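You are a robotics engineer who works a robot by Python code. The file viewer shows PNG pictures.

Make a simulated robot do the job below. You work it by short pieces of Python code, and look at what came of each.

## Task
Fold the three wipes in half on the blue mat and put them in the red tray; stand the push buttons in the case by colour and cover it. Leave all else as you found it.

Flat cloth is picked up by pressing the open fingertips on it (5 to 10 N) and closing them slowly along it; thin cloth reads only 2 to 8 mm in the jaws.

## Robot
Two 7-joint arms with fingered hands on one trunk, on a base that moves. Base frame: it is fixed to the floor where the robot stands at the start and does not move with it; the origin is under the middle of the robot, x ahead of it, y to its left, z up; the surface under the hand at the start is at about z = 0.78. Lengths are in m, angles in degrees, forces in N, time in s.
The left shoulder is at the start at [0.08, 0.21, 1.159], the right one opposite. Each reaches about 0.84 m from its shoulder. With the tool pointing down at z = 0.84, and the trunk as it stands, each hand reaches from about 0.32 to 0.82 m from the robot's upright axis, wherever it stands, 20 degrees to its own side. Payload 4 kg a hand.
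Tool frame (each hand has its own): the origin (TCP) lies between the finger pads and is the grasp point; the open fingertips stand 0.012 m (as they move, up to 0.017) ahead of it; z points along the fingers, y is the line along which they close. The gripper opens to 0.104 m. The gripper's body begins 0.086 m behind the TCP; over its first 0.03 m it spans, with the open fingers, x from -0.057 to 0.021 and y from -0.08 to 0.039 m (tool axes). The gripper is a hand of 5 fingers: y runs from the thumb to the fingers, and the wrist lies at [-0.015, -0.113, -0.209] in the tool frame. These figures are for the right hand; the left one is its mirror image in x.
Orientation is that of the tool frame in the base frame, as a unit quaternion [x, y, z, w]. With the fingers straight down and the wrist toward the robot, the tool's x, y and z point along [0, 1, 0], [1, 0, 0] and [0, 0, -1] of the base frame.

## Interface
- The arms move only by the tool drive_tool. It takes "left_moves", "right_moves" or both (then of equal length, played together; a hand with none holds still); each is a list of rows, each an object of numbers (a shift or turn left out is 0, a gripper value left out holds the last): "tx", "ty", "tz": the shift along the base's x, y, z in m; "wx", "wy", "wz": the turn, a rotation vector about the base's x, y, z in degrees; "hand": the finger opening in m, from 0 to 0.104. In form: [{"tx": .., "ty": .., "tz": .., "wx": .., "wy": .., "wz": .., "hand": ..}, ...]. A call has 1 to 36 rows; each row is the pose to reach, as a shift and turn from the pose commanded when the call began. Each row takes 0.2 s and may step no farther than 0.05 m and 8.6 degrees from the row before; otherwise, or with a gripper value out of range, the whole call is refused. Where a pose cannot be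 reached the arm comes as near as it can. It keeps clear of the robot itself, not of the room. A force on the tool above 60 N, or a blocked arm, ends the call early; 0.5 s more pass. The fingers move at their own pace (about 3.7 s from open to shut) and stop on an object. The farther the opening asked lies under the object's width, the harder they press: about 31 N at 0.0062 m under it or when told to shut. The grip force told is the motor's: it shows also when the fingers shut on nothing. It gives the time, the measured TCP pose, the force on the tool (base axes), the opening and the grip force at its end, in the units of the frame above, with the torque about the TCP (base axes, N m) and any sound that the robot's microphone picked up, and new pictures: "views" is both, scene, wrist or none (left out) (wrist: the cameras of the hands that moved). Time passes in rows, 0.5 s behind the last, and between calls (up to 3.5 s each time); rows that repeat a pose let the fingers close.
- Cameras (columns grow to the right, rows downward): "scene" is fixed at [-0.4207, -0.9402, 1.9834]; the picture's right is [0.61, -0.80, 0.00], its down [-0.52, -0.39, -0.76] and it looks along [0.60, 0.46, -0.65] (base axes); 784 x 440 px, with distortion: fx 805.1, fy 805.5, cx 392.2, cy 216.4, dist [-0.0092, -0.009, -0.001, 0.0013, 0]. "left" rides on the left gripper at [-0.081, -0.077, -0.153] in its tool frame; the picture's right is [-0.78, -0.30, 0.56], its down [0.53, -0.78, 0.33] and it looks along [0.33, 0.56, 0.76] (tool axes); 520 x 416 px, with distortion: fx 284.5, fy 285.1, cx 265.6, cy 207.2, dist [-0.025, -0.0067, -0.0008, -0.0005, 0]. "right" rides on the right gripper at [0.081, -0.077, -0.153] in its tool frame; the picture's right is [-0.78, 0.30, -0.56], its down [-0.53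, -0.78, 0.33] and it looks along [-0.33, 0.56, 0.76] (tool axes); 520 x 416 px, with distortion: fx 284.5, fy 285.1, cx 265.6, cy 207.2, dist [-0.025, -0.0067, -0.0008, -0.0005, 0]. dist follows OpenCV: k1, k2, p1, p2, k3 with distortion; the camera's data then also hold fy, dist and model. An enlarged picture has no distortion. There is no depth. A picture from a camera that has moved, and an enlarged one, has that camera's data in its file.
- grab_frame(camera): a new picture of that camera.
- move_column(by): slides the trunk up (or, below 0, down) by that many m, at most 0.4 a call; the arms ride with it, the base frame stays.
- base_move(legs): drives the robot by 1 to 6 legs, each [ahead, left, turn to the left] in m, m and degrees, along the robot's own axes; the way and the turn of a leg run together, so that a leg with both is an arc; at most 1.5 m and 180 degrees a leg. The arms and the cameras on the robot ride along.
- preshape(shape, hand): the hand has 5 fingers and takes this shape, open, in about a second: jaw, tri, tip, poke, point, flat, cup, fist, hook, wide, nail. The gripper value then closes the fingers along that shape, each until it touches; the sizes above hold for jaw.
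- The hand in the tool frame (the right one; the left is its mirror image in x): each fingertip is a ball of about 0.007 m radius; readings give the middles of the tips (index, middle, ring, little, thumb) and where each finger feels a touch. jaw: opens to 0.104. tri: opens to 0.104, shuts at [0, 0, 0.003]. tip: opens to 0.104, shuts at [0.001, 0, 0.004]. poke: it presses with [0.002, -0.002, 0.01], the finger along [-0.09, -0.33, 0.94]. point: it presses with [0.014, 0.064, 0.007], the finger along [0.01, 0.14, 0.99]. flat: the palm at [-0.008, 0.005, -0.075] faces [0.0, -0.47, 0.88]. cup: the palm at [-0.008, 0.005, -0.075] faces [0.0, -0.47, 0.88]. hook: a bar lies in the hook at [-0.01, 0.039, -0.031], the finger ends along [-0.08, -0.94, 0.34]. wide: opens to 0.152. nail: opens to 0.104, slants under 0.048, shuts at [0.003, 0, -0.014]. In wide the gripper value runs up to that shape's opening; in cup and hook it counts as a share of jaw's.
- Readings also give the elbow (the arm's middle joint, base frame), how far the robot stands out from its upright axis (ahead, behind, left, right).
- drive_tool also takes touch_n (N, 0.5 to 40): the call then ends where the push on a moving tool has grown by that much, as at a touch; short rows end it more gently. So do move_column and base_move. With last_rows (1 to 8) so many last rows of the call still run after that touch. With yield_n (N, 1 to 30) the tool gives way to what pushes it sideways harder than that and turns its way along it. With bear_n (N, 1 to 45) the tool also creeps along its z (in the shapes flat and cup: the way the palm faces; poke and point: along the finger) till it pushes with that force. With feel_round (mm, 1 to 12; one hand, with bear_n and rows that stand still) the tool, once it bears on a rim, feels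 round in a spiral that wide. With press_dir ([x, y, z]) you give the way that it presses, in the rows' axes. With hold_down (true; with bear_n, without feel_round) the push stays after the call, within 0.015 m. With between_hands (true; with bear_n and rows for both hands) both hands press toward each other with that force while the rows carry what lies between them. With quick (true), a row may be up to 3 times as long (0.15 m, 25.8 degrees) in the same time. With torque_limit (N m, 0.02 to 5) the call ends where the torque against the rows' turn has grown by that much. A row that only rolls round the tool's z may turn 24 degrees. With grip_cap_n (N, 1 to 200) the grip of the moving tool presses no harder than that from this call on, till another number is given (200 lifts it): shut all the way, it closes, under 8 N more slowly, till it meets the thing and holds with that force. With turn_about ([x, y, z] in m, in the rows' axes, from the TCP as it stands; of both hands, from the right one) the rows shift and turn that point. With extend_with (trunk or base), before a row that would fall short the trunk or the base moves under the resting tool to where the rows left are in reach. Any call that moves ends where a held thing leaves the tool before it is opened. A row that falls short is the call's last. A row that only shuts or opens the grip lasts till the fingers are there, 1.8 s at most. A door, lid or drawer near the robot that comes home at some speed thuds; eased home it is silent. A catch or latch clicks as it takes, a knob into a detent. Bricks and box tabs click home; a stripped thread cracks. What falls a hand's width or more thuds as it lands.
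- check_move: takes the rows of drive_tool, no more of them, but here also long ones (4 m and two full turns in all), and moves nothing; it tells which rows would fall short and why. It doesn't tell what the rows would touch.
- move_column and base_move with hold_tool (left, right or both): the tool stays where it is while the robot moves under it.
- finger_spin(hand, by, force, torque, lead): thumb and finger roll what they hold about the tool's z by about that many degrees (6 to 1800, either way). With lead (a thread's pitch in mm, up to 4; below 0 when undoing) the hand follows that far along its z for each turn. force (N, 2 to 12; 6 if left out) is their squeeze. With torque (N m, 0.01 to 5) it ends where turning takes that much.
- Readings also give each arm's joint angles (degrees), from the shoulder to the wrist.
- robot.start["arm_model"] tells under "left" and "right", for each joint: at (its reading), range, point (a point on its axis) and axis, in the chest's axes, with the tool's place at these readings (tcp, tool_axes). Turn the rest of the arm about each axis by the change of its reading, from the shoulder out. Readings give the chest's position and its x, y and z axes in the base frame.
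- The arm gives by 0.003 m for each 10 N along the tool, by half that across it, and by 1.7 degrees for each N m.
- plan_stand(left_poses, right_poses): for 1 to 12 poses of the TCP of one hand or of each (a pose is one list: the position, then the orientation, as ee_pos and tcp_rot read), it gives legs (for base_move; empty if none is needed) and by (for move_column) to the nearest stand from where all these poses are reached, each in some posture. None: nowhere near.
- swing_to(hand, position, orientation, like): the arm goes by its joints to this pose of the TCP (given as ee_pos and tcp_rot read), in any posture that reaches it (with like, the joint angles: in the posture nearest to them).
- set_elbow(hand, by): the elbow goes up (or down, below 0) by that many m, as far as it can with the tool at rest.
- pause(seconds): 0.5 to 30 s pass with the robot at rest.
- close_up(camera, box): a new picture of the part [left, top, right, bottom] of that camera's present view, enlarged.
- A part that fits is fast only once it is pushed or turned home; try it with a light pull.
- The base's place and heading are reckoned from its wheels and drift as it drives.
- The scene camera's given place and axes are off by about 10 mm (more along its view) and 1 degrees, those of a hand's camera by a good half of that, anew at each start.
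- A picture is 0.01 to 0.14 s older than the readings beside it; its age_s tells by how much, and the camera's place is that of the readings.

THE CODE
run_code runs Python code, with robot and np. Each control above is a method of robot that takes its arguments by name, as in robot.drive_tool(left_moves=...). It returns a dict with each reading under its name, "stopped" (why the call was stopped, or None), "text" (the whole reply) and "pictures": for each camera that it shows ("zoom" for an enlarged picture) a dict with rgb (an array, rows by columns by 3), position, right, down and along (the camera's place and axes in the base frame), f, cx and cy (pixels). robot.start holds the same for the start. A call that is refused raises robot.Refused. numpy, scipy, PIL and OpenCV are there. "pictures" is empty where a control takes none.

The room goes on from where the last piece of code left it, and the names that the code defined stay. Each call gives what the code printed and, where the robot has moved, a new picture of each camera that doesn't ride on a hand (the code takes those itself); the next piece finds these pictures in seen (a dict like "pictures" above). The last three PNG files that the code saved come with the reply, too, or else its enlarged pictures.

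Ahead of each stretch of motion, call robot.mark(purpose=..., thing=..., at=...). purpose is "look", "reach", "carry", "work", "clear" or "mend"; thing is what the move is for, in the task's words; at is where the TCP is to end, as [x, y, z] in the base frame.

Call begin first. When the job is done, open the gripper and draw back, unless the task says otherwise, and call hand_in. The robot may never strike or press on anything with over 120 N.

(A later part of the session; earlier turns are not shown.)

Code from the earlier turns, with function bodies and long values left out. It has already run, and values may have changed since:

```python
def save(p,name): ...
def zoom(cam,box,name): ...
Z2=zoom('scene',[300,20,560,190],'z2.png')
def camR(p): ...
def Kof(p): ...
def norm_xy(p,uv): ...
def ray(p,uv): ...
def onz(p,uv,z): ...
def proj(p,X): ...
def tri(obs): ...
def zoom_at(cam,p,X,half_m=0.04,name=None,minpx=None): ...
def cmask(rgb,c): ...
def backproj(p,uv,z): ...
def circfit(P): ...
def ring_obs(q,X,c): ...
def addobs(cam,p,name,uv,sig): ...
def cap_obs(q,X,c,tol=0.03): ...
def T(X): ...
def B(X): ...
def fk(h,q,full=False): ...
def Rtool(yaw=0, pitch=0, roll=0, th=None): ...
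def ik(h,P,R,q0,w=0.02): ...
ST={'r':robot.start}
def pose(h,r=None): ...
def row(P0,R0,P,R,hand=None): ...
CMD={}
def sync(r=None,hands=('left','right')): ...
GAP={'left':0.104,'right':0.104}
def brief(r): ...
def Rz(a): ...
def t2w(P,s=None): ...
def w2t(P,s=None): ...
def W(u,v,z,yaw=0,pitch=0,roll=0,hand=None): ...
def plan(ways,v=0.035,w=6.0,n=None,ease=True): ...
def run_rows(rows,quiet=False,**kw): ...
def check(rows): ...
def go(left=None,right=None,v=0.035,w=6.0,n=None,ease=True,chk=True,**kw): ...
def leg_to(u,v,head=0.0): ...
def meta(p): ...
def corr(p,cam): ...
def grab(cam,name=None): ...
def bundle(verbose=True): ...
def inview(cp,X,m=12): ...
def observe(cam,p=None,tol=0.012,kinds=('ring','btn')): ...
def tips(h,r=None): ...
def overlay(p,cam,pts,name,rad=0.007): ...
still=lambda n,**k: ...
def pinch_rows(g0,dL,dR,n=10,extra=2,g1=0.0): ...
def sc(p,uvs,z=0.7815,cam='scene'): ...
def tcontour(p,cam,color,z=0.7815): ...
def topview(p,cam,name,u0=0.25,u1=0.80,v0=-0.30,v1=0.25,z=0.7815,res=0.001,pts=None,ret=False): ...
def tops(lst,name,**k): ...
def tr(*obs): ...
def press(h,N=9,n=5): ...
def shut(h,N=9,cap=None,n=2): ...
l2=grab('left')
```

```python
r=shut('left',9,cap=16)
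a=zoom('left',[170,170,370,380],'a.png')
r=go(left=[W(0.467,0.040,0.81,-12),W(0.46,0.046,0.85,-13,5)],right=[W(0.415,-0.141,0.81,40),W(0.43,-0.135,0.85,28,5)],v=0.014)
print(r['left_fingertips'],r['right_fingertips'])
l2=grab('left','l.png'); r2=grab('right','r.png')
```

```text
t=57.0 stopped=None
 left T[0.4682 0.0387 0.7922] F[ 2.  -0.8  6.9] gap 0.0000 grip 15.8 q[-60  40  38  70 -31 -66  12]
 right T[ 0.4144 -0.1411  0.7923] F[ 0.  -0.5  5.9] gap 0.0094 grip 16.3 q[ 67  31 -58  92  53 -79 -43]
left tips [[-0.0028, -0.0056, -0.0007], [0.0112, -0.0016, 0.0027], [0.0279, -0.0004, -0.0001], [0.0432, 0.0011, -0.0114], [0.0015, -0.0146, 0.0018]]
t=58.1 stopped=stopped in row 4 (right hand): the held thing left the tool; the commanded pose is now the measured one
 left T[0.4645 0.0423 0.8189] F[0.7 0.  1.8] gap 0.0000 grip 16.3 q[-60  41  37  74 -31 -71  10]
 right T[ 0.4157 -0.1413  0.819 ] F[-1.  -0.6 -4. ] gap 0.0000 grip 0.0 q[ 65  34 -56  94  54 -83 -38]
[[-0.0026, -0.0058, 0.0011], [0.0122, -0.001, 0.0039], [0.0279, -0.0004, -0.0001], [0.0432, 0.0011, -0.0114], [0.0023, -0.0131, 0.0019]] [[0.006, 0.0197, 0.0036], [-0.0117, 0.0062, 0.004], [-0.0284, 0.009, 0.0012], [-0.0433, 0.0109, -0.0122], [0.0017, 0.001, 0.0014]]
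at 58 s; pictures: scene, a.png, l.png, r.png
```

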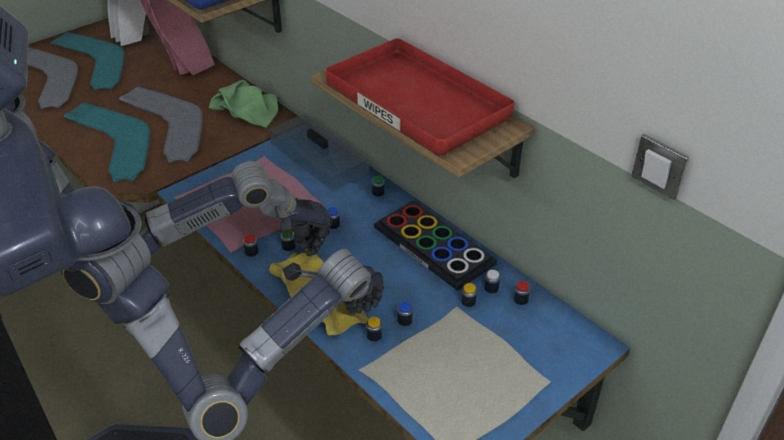

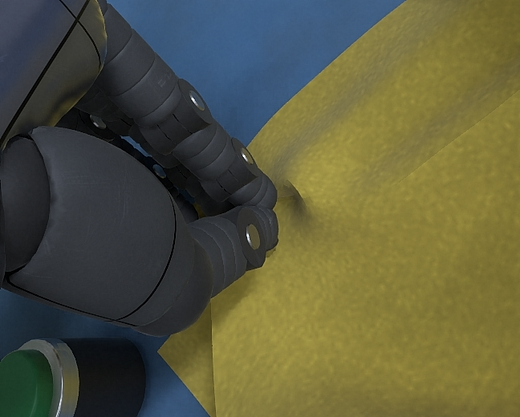

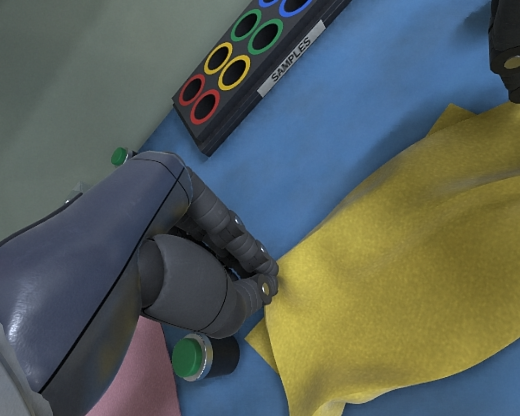

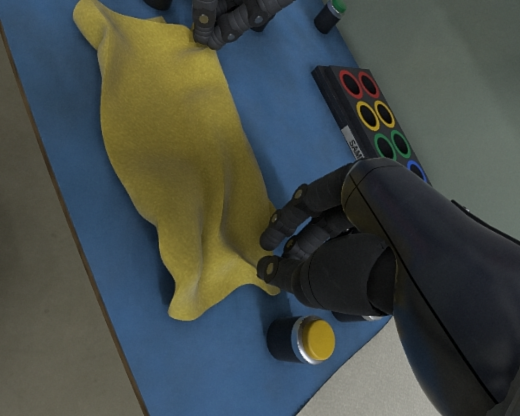

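```python
q=zoom('scene',[255,225,410,350],'a.png'); b=zoom('right',[130,150,350,350],'b.png')
tops([(l2,'left'),(r2,'right')],'t.png',u0=0.3,u1=0.56,v0=-0.21,v1=0.14,z=0.786,res=0.0006,pts=[T(x) for x in np.vstack([tips('left'),tips('right')])])
```

```text
at 58 s; pictures: a.png, b.png, t.png
```

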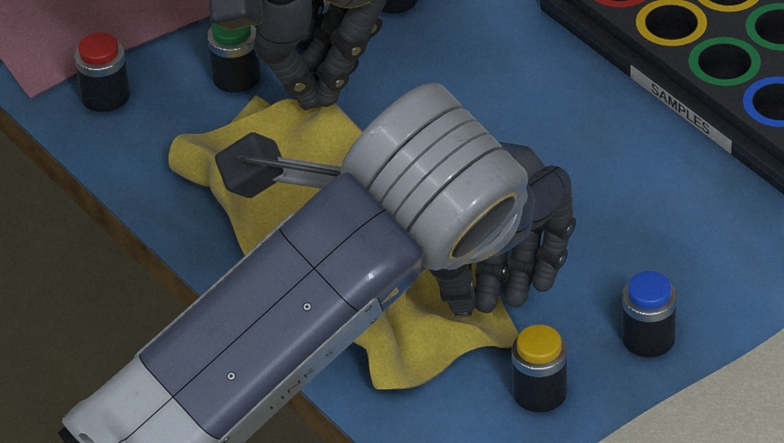

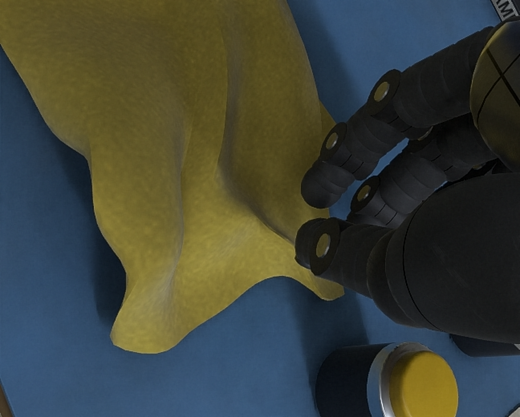

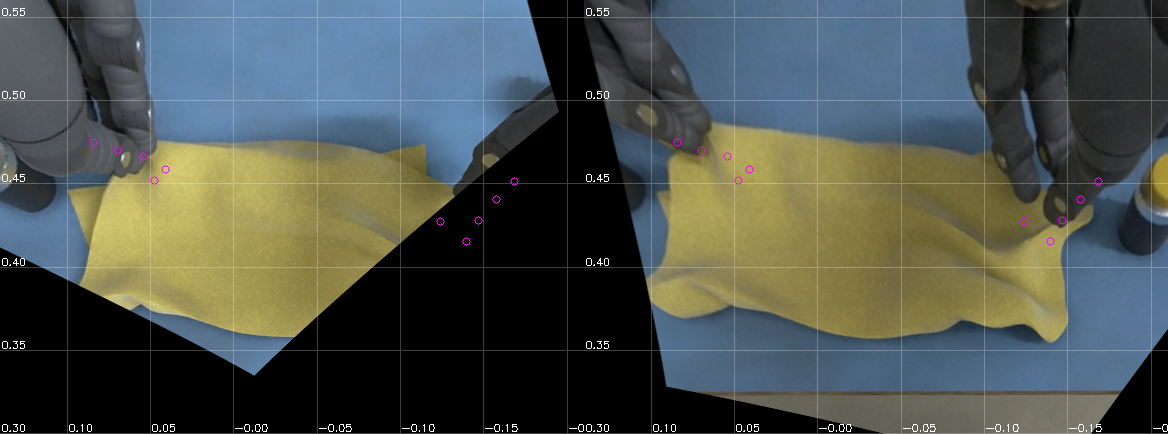

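```python
GAP['right']=0.0
r=go(right=[W(0.415,-0.130,0.820,28,hand=0.03),W(0.414,-0.122,0.815,20,hand=0.05),W(0.414,-0.122,0.800,20,hand=0.05)],n=10,ease=False)
r=press('right'); brief(ST['r'])
a=zoom('right',[160,170,360,370],'a.png')
r=shut('right',9,cap=200)
b=zoom('right',[160,170,360,370],'b.png'); l2=grab('left','l.png')
```

```text
t=60.6 stopped=None
 left T[0.4647 0.0421 0.8193] F[0.6 0.2 1.5] gap 0.0000 grip 15.8 q[-60  42  37  74 -32 -71  10]
 right T[ 0.414  -0.1212  0.8001] F[-0.7 -1.3 -1.3] gap 0.0490 grip 0.1 q[ 65  23 -59 102  34 -78 -19]
t=62.0 stopped=None
 left T[0.4644 0.0423 0.8193] F[0.9 0.2 1.4] gap 0.0000 grip 16.1 q[-60  42  37  74 -32 -71  10]
 right T[ 0.4146 -0.1219  0.7937] F[ 0.6 -0.1 10.6] gap 0.0500 grip 0.0 q[ 66  22 -59 101  33 -76 -21]
t=65.5 stopped=None
 left T[0.4639 0.042  0.8195] F[-0.5 -1.5  0.2] gap 0.0000 grip 16.1 q[-60  42  37  74 -32 -71  10]
 right T[ 0.4142 -0.1203  0.7921] F[-0.9  1.4  9.8] gap 0.0036 grip 31.3 q[ 66  22 -59 100  33 -76 -21]
right tips [[0.005, 0.0147, 0.0031], [-0.0103, -0.0095, -0.0011], [-0.0277, 0.0034, -0.0001], [-0.0419, 0.0051, -0.0122], [0.0039, 0.0027, -0.0027]]
at 66 s; pictures: scene, a.png, b.png, l.png
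```

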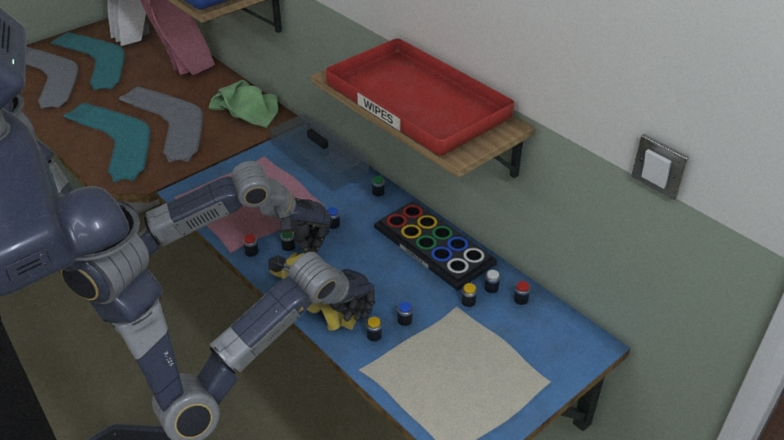

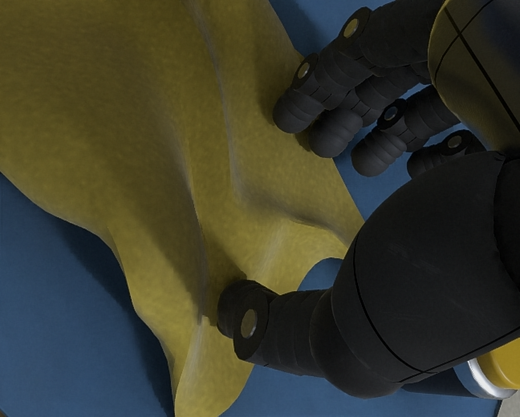

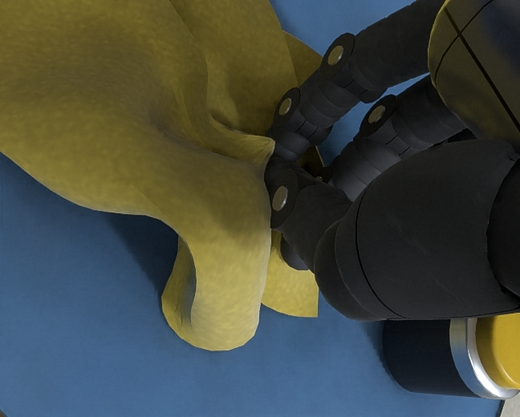

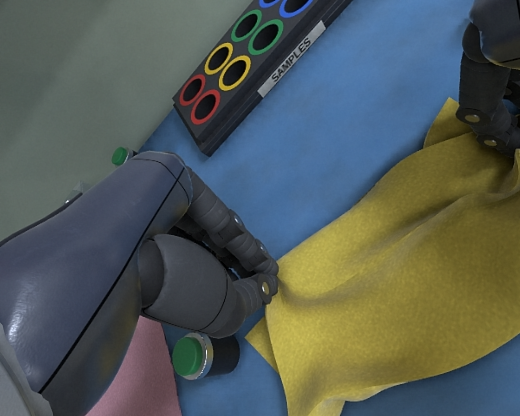

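```python
r=go(left=[W(0.463,0.043,0.828,-12),W(0.45,0.050,0.89,-13,10)],right=[W(0.415,-0.121,0.812,20),W(0.445,-0.126,0.89,16,10)],v=0.016)
print(r['left_fingertips'],r['right_fingertips'])
l2=grab('left','l.png'); r2=grab('right','r.png'); q=zoom('scene',[250,190,420,350],'a.png')
```

```text
t=67.8 stopped=stopped in row 7 (right hand): the held thing left the tool; the commanded pose is now the measured one
 left T[0.4558 0.0467 0.8627] F[ 1.8  0.9 -0.3] gap 0.0000 grip 16.0 q[-62  40  36  83 -31 -74   9]
 right T[ 0.429  -0.1251  0.86  ] F[-1.8 -0.1 -1.8] gap 0.0000 grip 29.1 q[ 61  30 -53 105  37 -82 -12]
[[-0.0024, -0.0051, 0.0008], [0.0122, -0.001, 0.0039], [0.0279, -0.0004, -0.0001], [0.0432, 0.0011, -0.0114], [0.0023, -0.0131, 0.0019]] [[0.0059, 0.0048, 0.0], [-0.0106, -0.0096, -0.0015], [-0.0266, 0.0, 0.0002], [-0.0432, 0.0017, -0.0122], [-0.001, 0.0169, -0.009]]
at 68 s; pictures: scene, l.png, r.png, a.png
```

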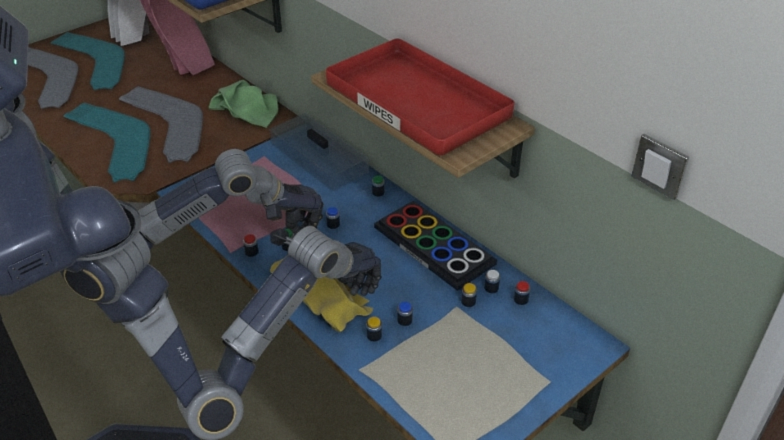

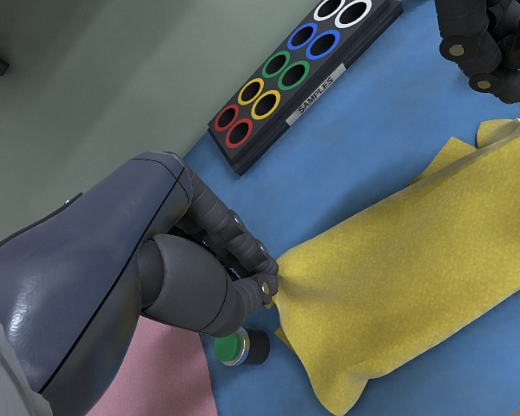

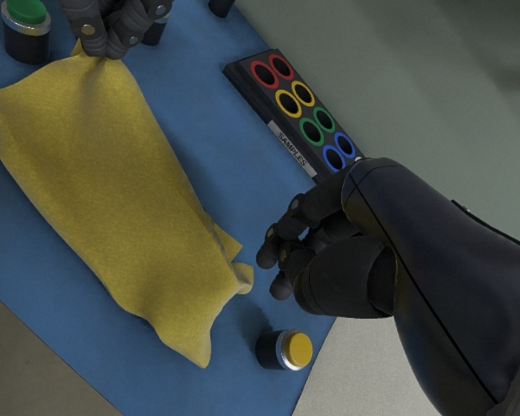

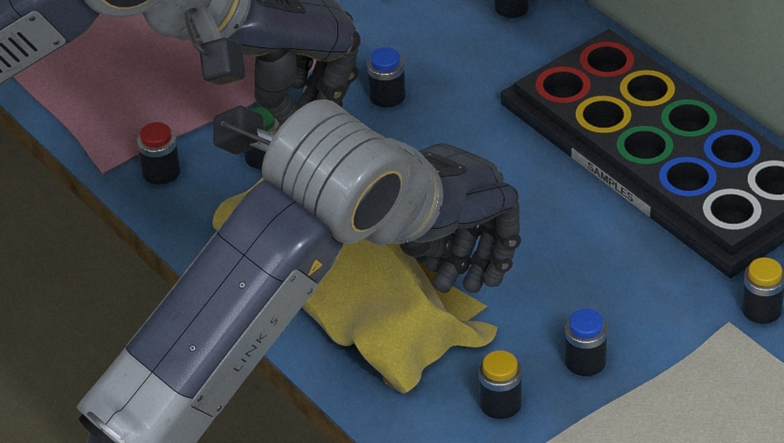

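```python
a=zoom('right',[100,130,320,380],'a.png'); b=zoom('left',[340,70,520,260],'b.png'); c=zoom('scene',[310,265,410,345],'c.png')
print(sc(l2,[(453,137),(476,147),(430,165)],0.783,'left'), sc(r2,[(242,246),(248,292),(207,367)],0.785,'right'))
```

```text
[[ 0.4747 -0.1163  0.783 ]
 [ 0.4556 -0.118   0.783 ]
 [ 0.4698 -0.0882  0.783 ]] [[ 0.4738 -0.1167  0.785 ]
 [ 0.4453 -0.148   0.785 ]
 [ 0.3783 -0.1561  0.785 ]]
at 68 s; pictures: a.png, b.png, c.png
```

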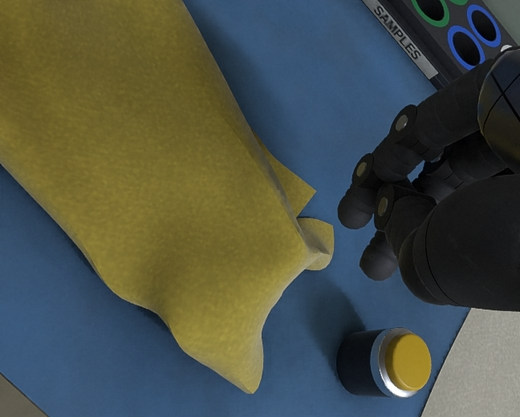

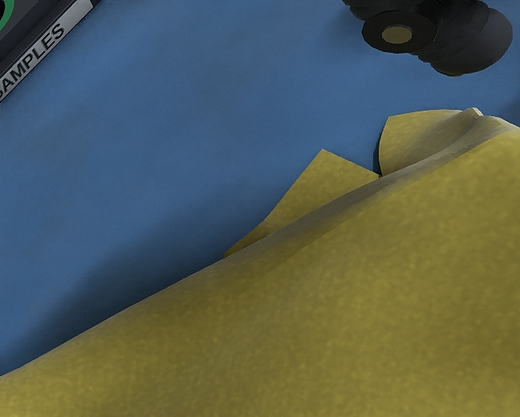

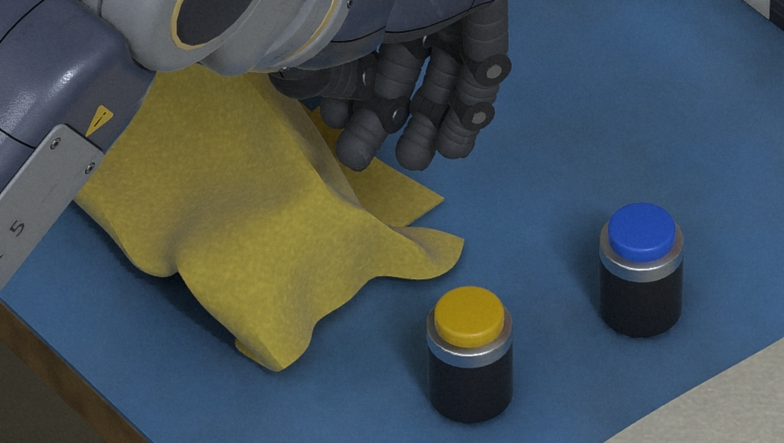

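```python
print('TR',tr((a,'right',(333,226)),(b,'left',(388,116)),(c,'scene',(464,240))))
print('peak',tr((a,'right',(322,255)),(b,'left',(475,110))))
for z in (0.80,0.81,0.82): print(z,sc(a,[(245,120),(275,170),(297,217)],z,'right').round(3).tolist(),sc(b,[(250,248),(382,177)],z,'left').round(3).tolist())
GAP['right']=0.0
r=go(right=[W(0.431,-0.118,0.845,9,5,hand=0.035),W(0.431,-0.112,0.822,5,0,hand=0.046),W(0.431,-0.112,0.7975,5,0,hand=0.046)],n=11,ease=False)
a=zoom('right',[150,150,370,380],'a.png'); b=zoom('left',[340,60,520,230],'b.png'); c=zoom('scene',[310,265,410,345],'c.png')
```

```text
TR (array([ 0.4688, -0.1383,  0.7817]), [0.0007, 0.0006, 0.0005])
peak (array([ 0.4404, -0.138 ,  0.8021]), [0.0011, 0.0011])
0.8 [[0.461, -0.061, 0.8], [0.454, -0.09, 0.8], [0.445, -0.115, 0.8]] [[0.456, -0.068, 0.8], [0.445, -0.109, 0.8]]
0.81 [[0.455, -0.062, 0.81], [0.448, -0.09, 0.81], [0.439, -0.113, 0.81]] [[0.451, -0.065, 0.81], [0.441, -0.105, 0.81]]
0.82 [[0.448, -0.062, 0.82], [0.441, -0.089, 0.82], [0.433, -0.111, 0.82]] [[0.446, -0.063, 0.82], [0.436, -0.1, 0.82]]
t=70.8 stopped=None
 left T[0.456  0.0468 0.8626] F[ 1.8  0.8 -0.4] gap 0.0000 grip 16.0 q[-62  40  36  83 -31 -74   9]
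 right T[ 0.4311 -0.1114  0.7974] F[-2.7 -1.6 -1.2] gap 0.0461 grip 0.3 q[ 57  21 -56 102  19 -76   0]
at 71 s; pictures: scene, a.png, b.png, c.png
```

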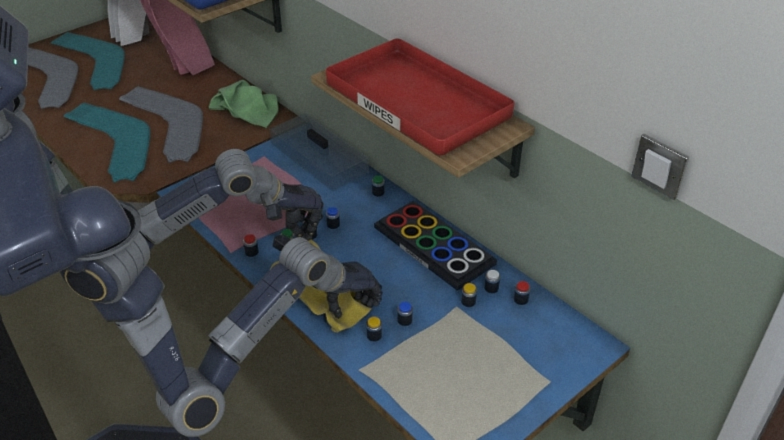

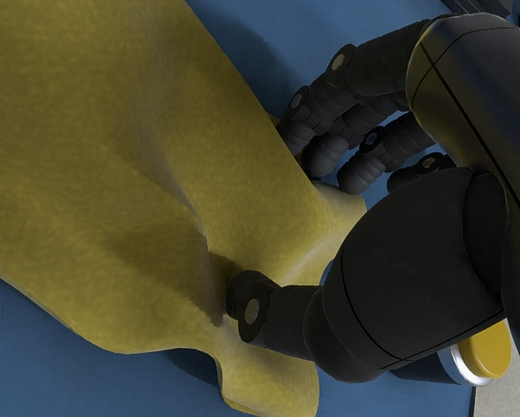

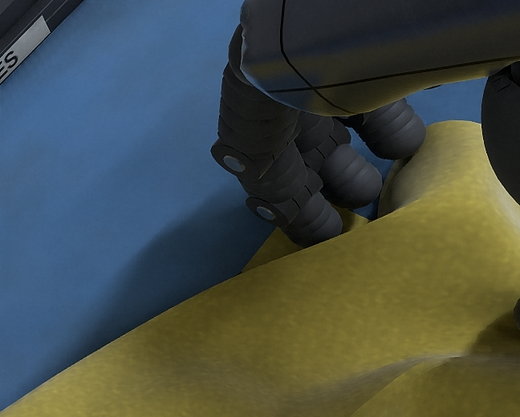

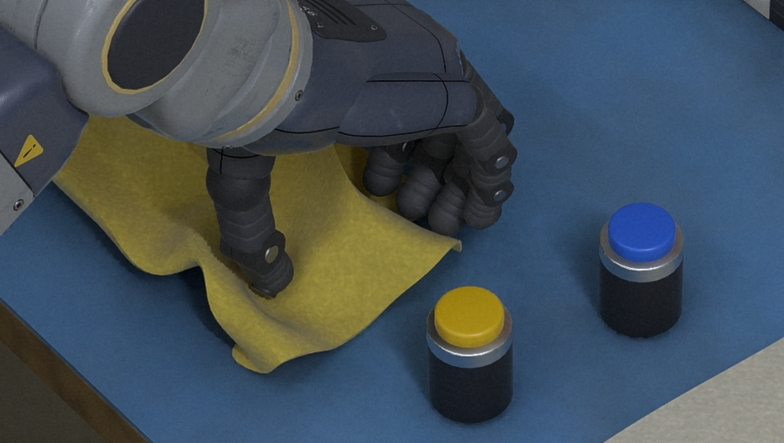

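```python
r=run_rows({'right':still(2,hand=0.0)},grip_cap_n=13); print(r['right_fingertips'])
a=zoom('right',[150,150,370,380],'a.png')
r=go(left=[W(0.455,0.047,0.865,-13,6),W(0.45,0.048,0.90,-14,10)],right=[W(0.432,-0.112,0.83,8,2),W(0.445,-0.118,0.90,16,10)],v=0.018)
print(r['left_fingertips'],r['right_fingertips'])
l2=grab('left','l.png'); r2=grab('right','r.png')
```

```text
t=74.1 stopped=None
 left T[0.4558 0.0469 0.8628] F[ 1.7  0.8 -0.4] gap 0.0000 grip 16.2 q[-62  40  36  83 -31 -74   9]
 right T[ 0.4313 -0.1115  0.7987] F[-2.3 -1.8  0.8] gap 0.0000 grip 12.8 q[ 57  21 -56 102  19 -76   0]
[[0.0068, 0.0071, 0.0047], [-0.0106, 0.0034, 0.0062], [-0.0276, -0.0007, 0.0016], [-0.043, 0.0013, -0.0121], [0.0013, -0.009, 0.0036]]
t=76.5 stopped=None
 left T[0.4498 0.0481 0.8996] F[ 1.1  1.2 -1.1] gap 0.0000 grip 15.6 q[-64  39  34  90 -31 -75   7]
 right T[ 0.4446 -0.118   0.9002] F[-1.2 -1.3 -4. ] gap 0.0000 grip 12.8 q[ 58  32 -50 109  37 -80  -8]
[[-0.0024, -0.0051, 0.0008], [0.0122, -0.001, 0.0039], [0.0279, -0.0004, -0.0001], [0.0432, 0.0011, -0.0114], [0.0023, -0.0131, 0.0019]] [[0.0068, 0.0071, 0.0047], [-0.0106, 0.0034, 0.0062], [-0.0276, -0.0007, 0.0016], [-0.043, 0.0013, -0.0121], [0.0021, -0.007, 0.0035]]
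at 77 s; pictures: scene, a.png, l.png, r.png
```

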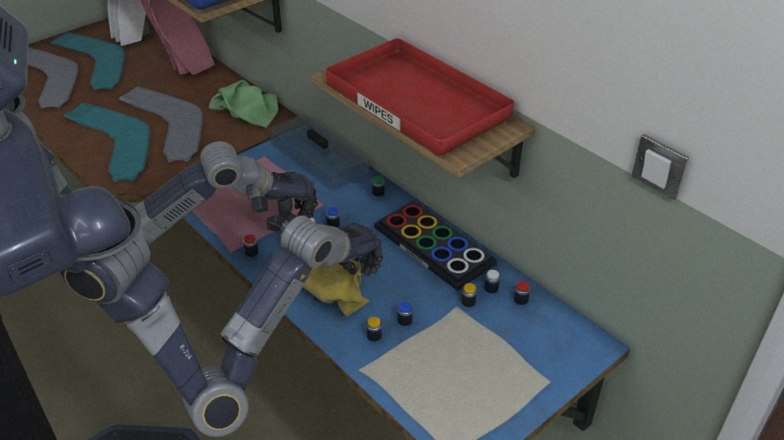

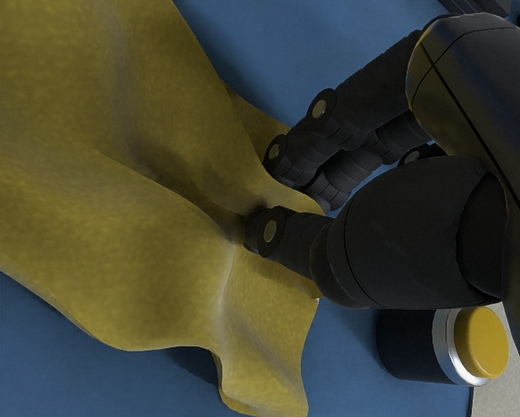

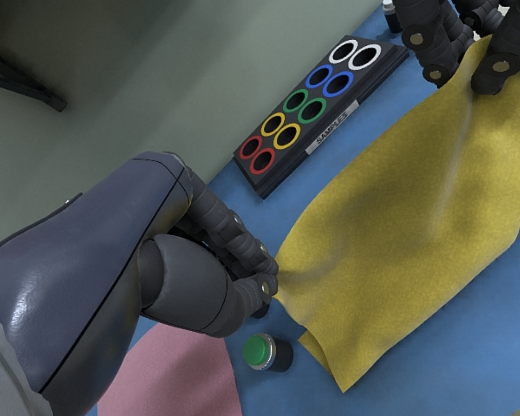

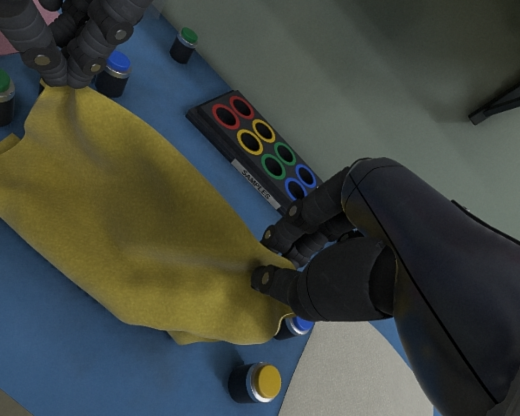

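```python
r=go(left=[W(0.465,0.056,0.96,-13,14),W(0.50,0.058,1.022,-12,18)],right=[W(0.463,-0.120,0.96,14,14),W(0.50,-0.122,1.022,12,18)],v=0.02)
print(r['left_fingertips'],r['right_fingertips'])
l2=grab('left','l.png'); r2=grab('right','r.png'); q=zoom('scene',[270,130,440,330],'a.png')
```

```text
t=78.9 stopped=None
 left T[0.5005 0.0575 1.0228] F[ 0.5 -1.8  0.4] gap 0.0000 grip 16.7 q[-57  55  30  88 -35 -78   1]
 right T[ 0.4997 -0.1215  1.022 ] F[ 0.4  0.6 -2.3] gap 0.0000 grip 12.6 q[ 48  52 -40 104  42 -82   5]
[[-0.0024, -0.0051, 0.0008], [0.0122, -0.001, 0.0039], [0.0279, -0.0004, -0.0001], [0.0432, 0.0011, -0.0114], [0.0023, -0.0131, 0.0019]] [[0.0072, 0.0082, 0.0051], [-0.0106, 0.0034, 0.0062], [-0.0276, -0.0007, 0.0016], [-0.043, 0.0013, -0.0121], [0.0021, -0.007, 0.0035]]
at 81 s; pictures: scene, l.png, r.png, a.png
```

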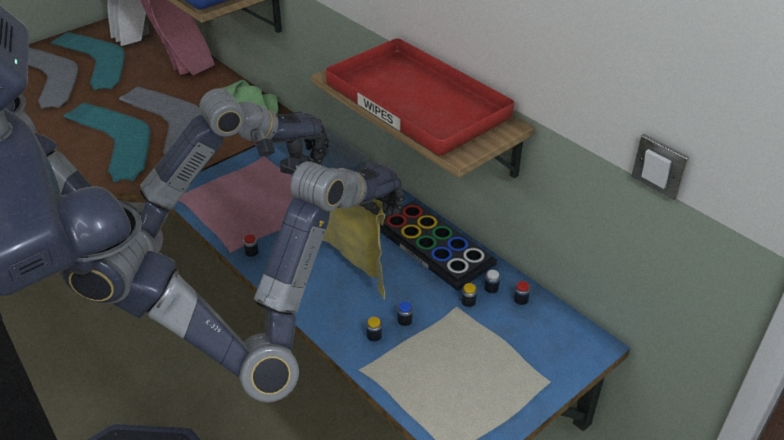

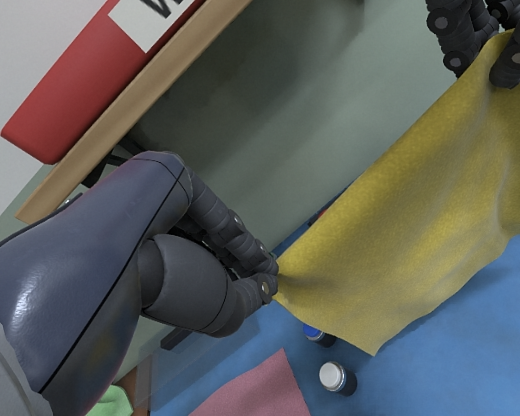

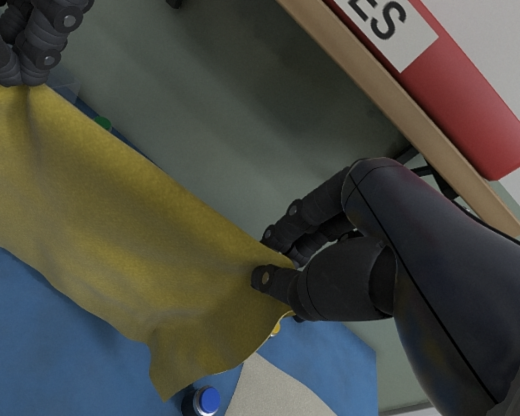

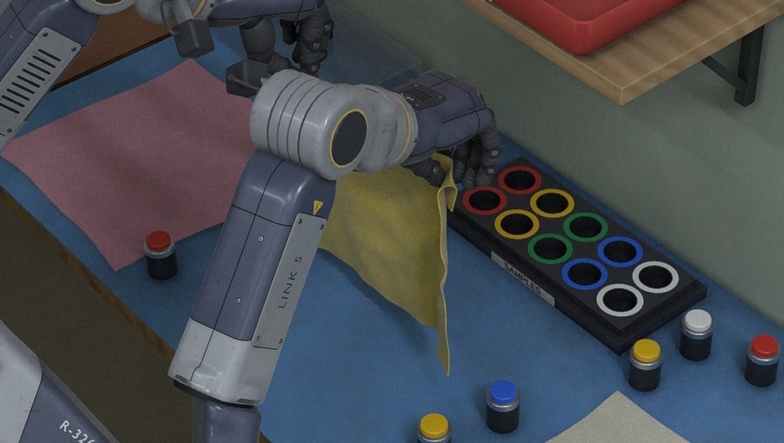

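```python
print('BR',tr((r2,'right',(163,401)),(q,'scene',(448,378))))
print('BL',[sc(l2,[(373,356)],z,'left') for z in (0.785,0.795,0.805)])
a=zoom('left',[0,0,290,232],'a.png'); b=zoom('right',[260,0,520,250],'b.png'); c=zoom('right',[120,200,340,416],'c.png')
lS,rS=a,b
```

```text
BR (array([ 0.4696, -0.1592,  0.8198]), [0.0003, 0.0003])
BL [array([[0.5118, 0.077 , 0.785 ]]), array([[0.5078, 0.0749, 0.795 ]]), array([[0.5037, 0.0729, 0.805 ]])]
at 81 s; pictures: a.png, b.png, c.png
```

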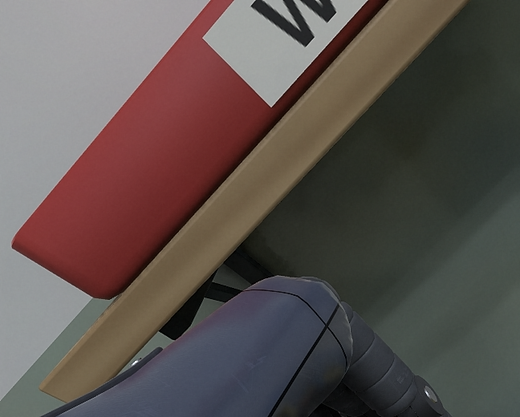

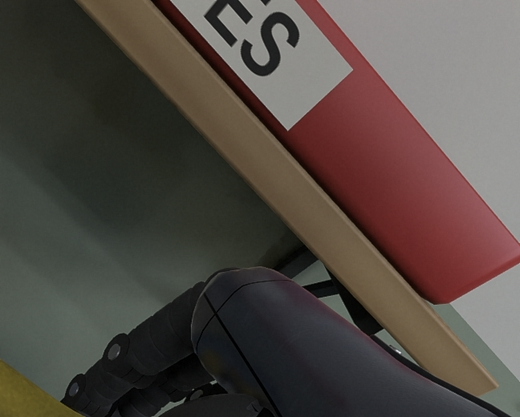

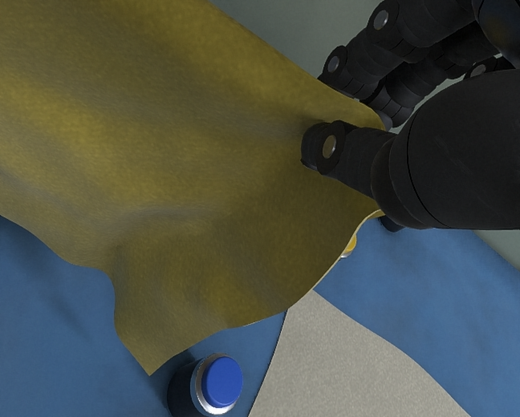

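```python
print('label TL',tr((lS,'left',(203,39)),(Z2,'scene',(203,188)))); print('label BL',tr((lS,'left',(272,107)),(Z2,'scene',(203,220))))
print('label TR',tr((rS,'right',(353,69)),(Z2,'scene',(314,258)))); print('label BR',tr((rS,'right',(287,130)),(Z2,'scene',(314,290))))
print('shelf L',tr((lS,'left',(39,388)),(Z2,'scene',(83,146)))); print('shelf R',tr((rS,'right',(498,387)),(Z2,'scene',(467,392))))
def onu(p,cam,uv,u):
    o,d=ray(corr(p,cam),uv); o=T(o); d=T(d); return o+d*(u-o[0])/d[0]
print('tray top-left',onu(lS,'left',(13,245),0.582),'bottom',onu(lS,'left',(103,299),0.585),'shelf underside',onu(lS,'left',(250,235),0.577),onu(rS,'right',(303,243),0.577))
print('tray top-right',onu(rS,'right',(519,248),0.582),onu(rS,'right',(445,304),0.585))
print('bracket',onu(rS,'right',(378,334),0.78),onu(lS,'left',(180,340),0.78))
robot.mark(purpose='work',thing='yellow wipe: lay it down folded',at=[float(x) for x in W(0.40,0.06,0.90)[0]])
r=go(left=[W(0.505,0.058,1.012,-12,24),W(0.485,0.058,0.992,-12,26),W(0.435,0.058,0.95,-12,24)],
     right=[W(0.508,-0.124,0.994,12,24),W(0.488,-0.124,0.972,12,26),W(0.437,-0.124,0.93,12,24)],v=0.016)
l2=grab('left','l.png'); r2=grab('right','r.png'); q=zoom('scene',[260,170,430,340],'a.png')
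```

```text
label TL (array([0.574 , 0.0226, 1.1707]), [0.0003, 0.0003])
label BL (array([0.5724, 0.022 , 1.1446]), [0.0001, 0.0001])
label TR (array([ 0.5737, -0.0979,  1.1709]), [0.0003, 0.0003])
label BR (array([ 0.5737, -0.0979,  1.1446]), [0.0, 0.0])
shelf L (array([0.5744, 0.1706, 1.1396]), [0.0003, 0.0003])
shelf R (array([ 0.5754, -0.2474,  1.1394]), [0.0005, 0.0005])
tray top-left [0.582  0.126  1.1751] bottom [0.585  0.1273 1.1438] shelf underside [0.577  0.0646 1.1218] [ 0.577  -0.1393  1.1218]
tray top-right [ 0.582  -0.1972  1.1753] [ 0.585  -0.2045  1.145 ]
bracket [ 0.78   -0.3229  1.0958] [0.78   0.2336 1.0861]
t=83.3 stopped=None
 left T[0.4346 0.0577 0.9499] F[ 0.4 -2.  -0.7] gap 0.0000 grip 15.8 q[-68  31  30 103 -35 -69  14]
 right T[ 0.4369 -0.1239  0.9295] F[-0.3  2.4 -2.6] gap 0.0000 grip 12.6 q[ 65  20 -48 118  36 -70 -15]
at 83 s; pictures: scene, l.png, r.png, a.png
```

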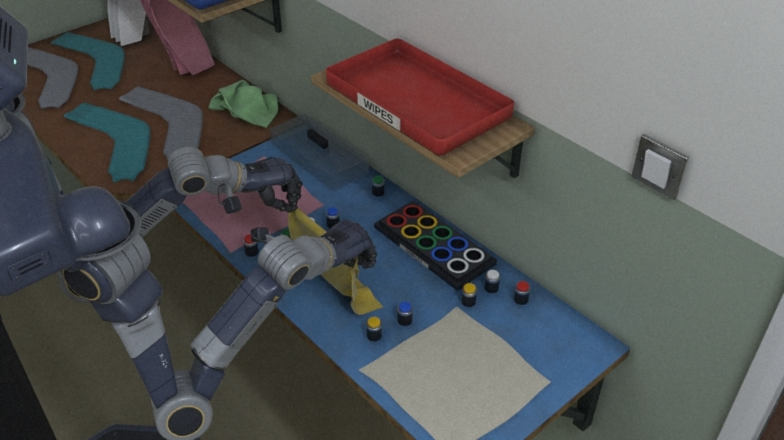

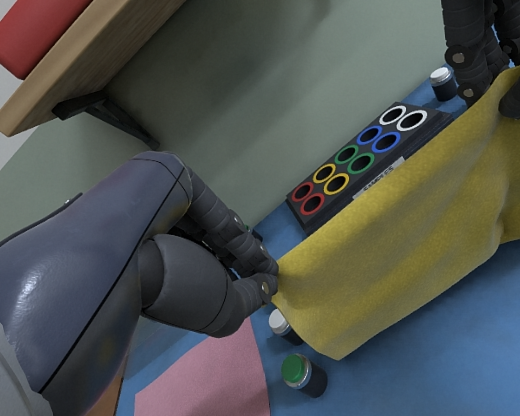

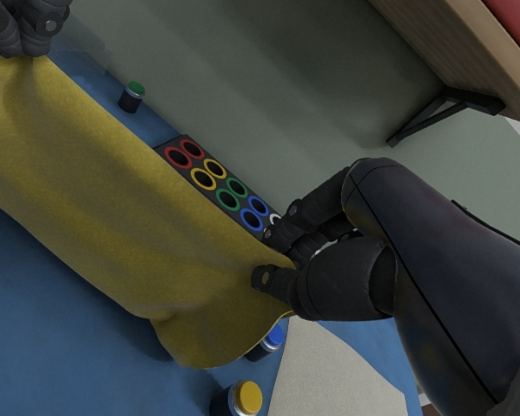

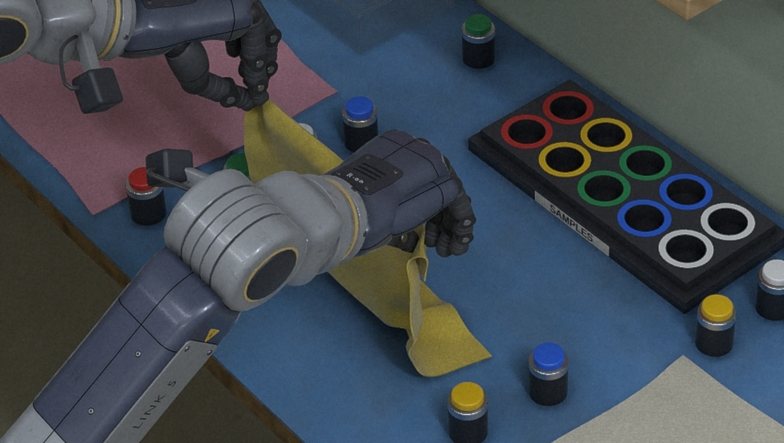

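```python
print(sc(q,[(492,357)],0.782))
r=go(left=[W(0.372,0.058,0.895,-12,14)],right=[W(0.372,-0.124,0.875,12,14)],v=0.018)
l2=grab('left','l.png'); r2=grab('right','r.png'); q=zoom('scene',[250,200,420,350],'a.png')
```

```text
[[ 0.4862 -0.1496  0.782 ]]
t=85.2 stopped=None
 left T[0.372  0.0581 0.895 ] F[ 0.2 -3.   0.1] gap 0.0000 grip 16.1 q[-76  24  32 106 -35 -78  20]
 right T[ 0.3719 -0.1238  0.8756] F[ 0.5  0.9 -0.9] gap 0.0000 grip 13.4 q[ 72   5 -48 123  30 -81 -26]
at 85 s; pictures: scene, l.png, r.png, a.png
```

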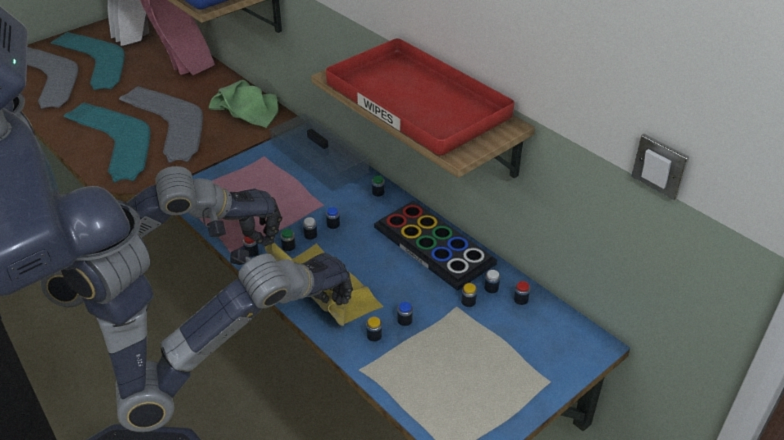

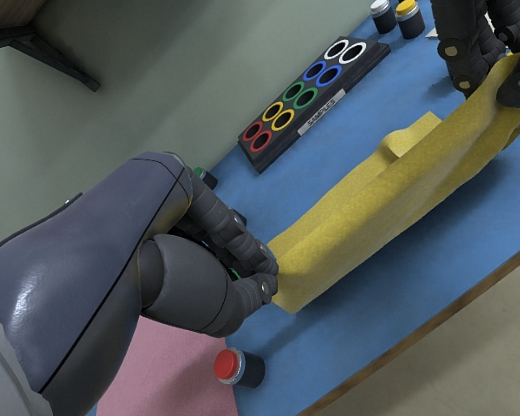

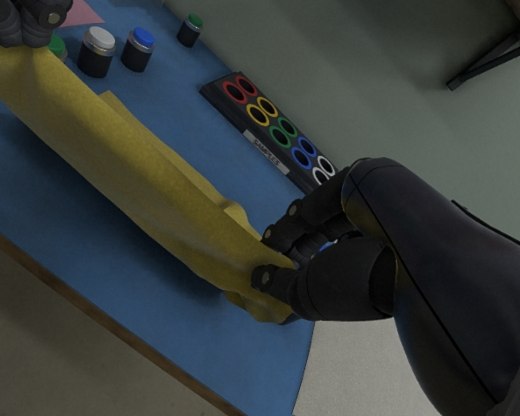

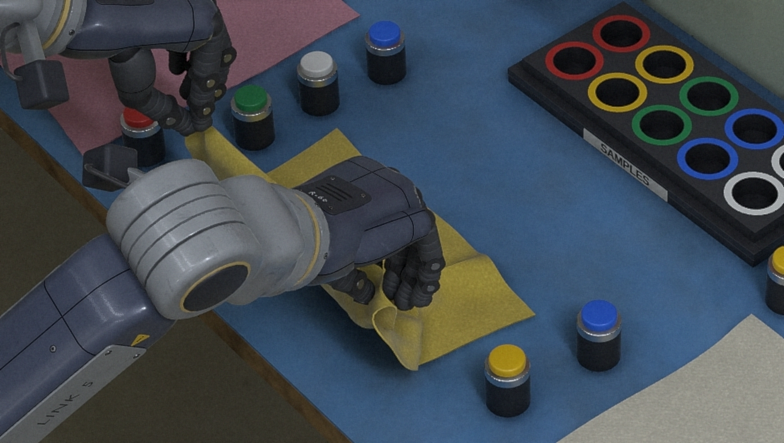

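```python
print(sc(q,[(337,128),(535,315)],0.782))
robot.mark(purpose='work',thing='yellow wipe: fold in half',at=[float(x) for x in W(0.475,0.06,0.80)[0]])
r=go(left=[W(0.405,0.059,0.872,-13,6),W(0.445,0.058,0.842,-14,0),W(0.468,0.056,0.815,-14,0)],
     right=[W(0.395,-0.123,0.858,12,6),W(0.42,-0.122,0.835,11,0),W(0.435,-0.122,0.815,10,0)],v=0.018)
l2=grab('left','l.png'); r2=grab('right','r.png'); q=zoom('scene',[260,215,410,345],'a.png')
```

```text
[[ 0.4999  0.0916  0.782 ]
 [ 0.4868 -0.1489  0.782 ]]
t=87.7 stopped=None
 left T[0.4674 0.0561 0.8154] F[ 0.5 -0.4  0.4] gap 0.0000 grip 16.2 q[-57  39  35  76 -27 -71   7]
 right T[ 0.4348 -0.1214  0.8151] F[-1.8 -0.1 -1.1] gap 0.0000 grip 13.1 q[ 56  25 -53 101  26 -79  -6]
at 88 s; pictures: scene, l.png, r.png, a.png
```

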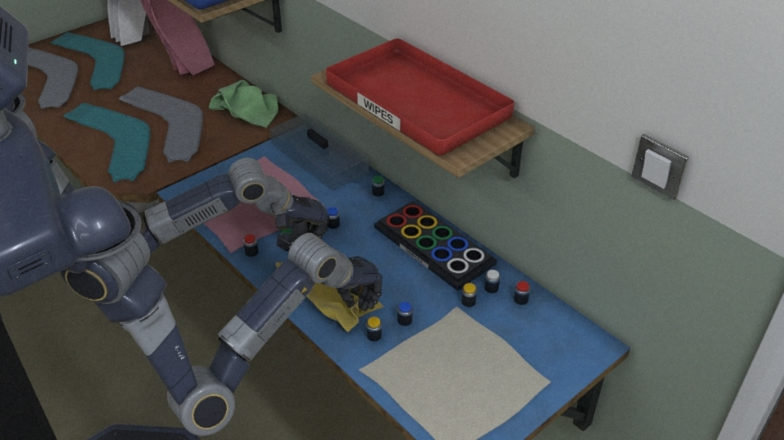

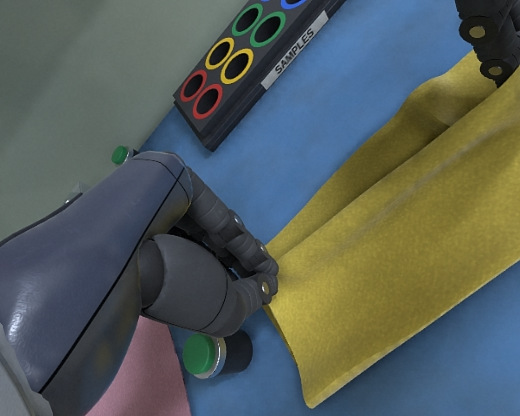

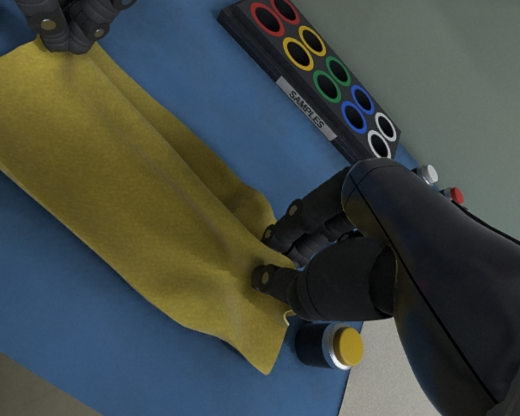

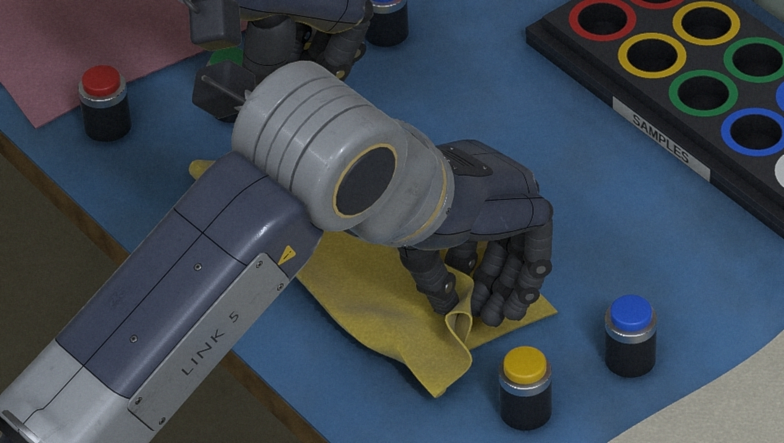

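```python
print('fold L',tr((l2,'left',(311,408)),(q,'scene',(190,172))), 'fold R',tr((r2,'right',(267,374)),(q,'scene',(437,397))))
print('BR',sc(q,[(557,313)],0.782))
a=zoom('scene',[335,285,395,340],'a.png'); b=zoom('left',[200,200,380,416],'b.png'); c=zoom('right',[0,0,160,128],'c.png')
```

```text
fold L (array([0.39  , 0.0905, 0.7857]), [0.0008, 0.0008]) fold R (array([ 0.3849, -0.1624,  0.7948]), [0.0, 0.0])
BR [[ 0.4864 -0.1493  0.782 ]]
at 88 s; pictures: a.png, b.png, c.png
```

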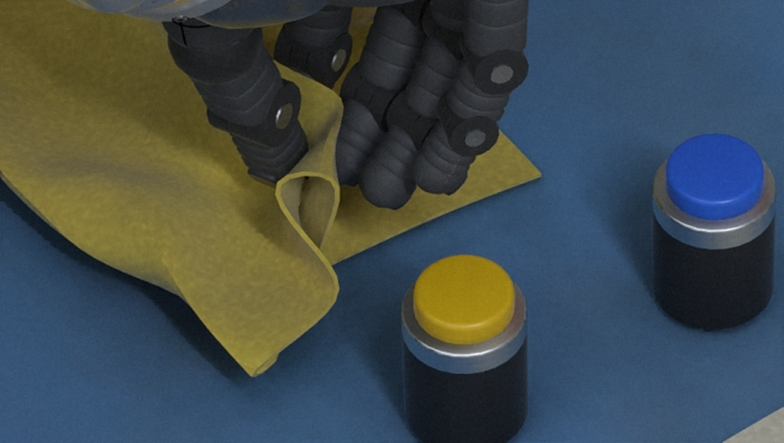

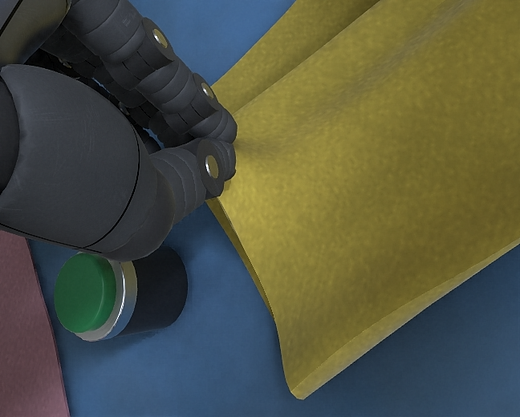

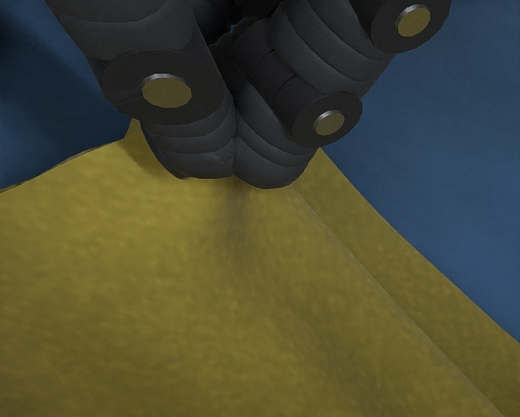

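```python
r=go(left=[W(0.445,0.058,0.842,-12,25)],right=[W(0.42,-0.121,0.842,9,25)],v=0.012)
l2=grab('left','l.png'); r2=grab('right','r.png'); q=zoom('scene',[275,225,400,340],'a.png')
```

```text
t=89.6 stopped=None
 left T[0.4446 0.0574 0.8428] F[ 0.4  0.1 -1.7] gap 0.0000 grip 15.9 q[-69  19  33  93 -36 -52  28]
 right T[ 0.4203 -0.121   0.8423] F[ 0.9  0.9 -2.6] gap 0.0000 grip 12.7 q[ 73  -4 -48 113  33 -59 -38]
at 90 s; pictures: scene, l.png, r.png, a.png
```

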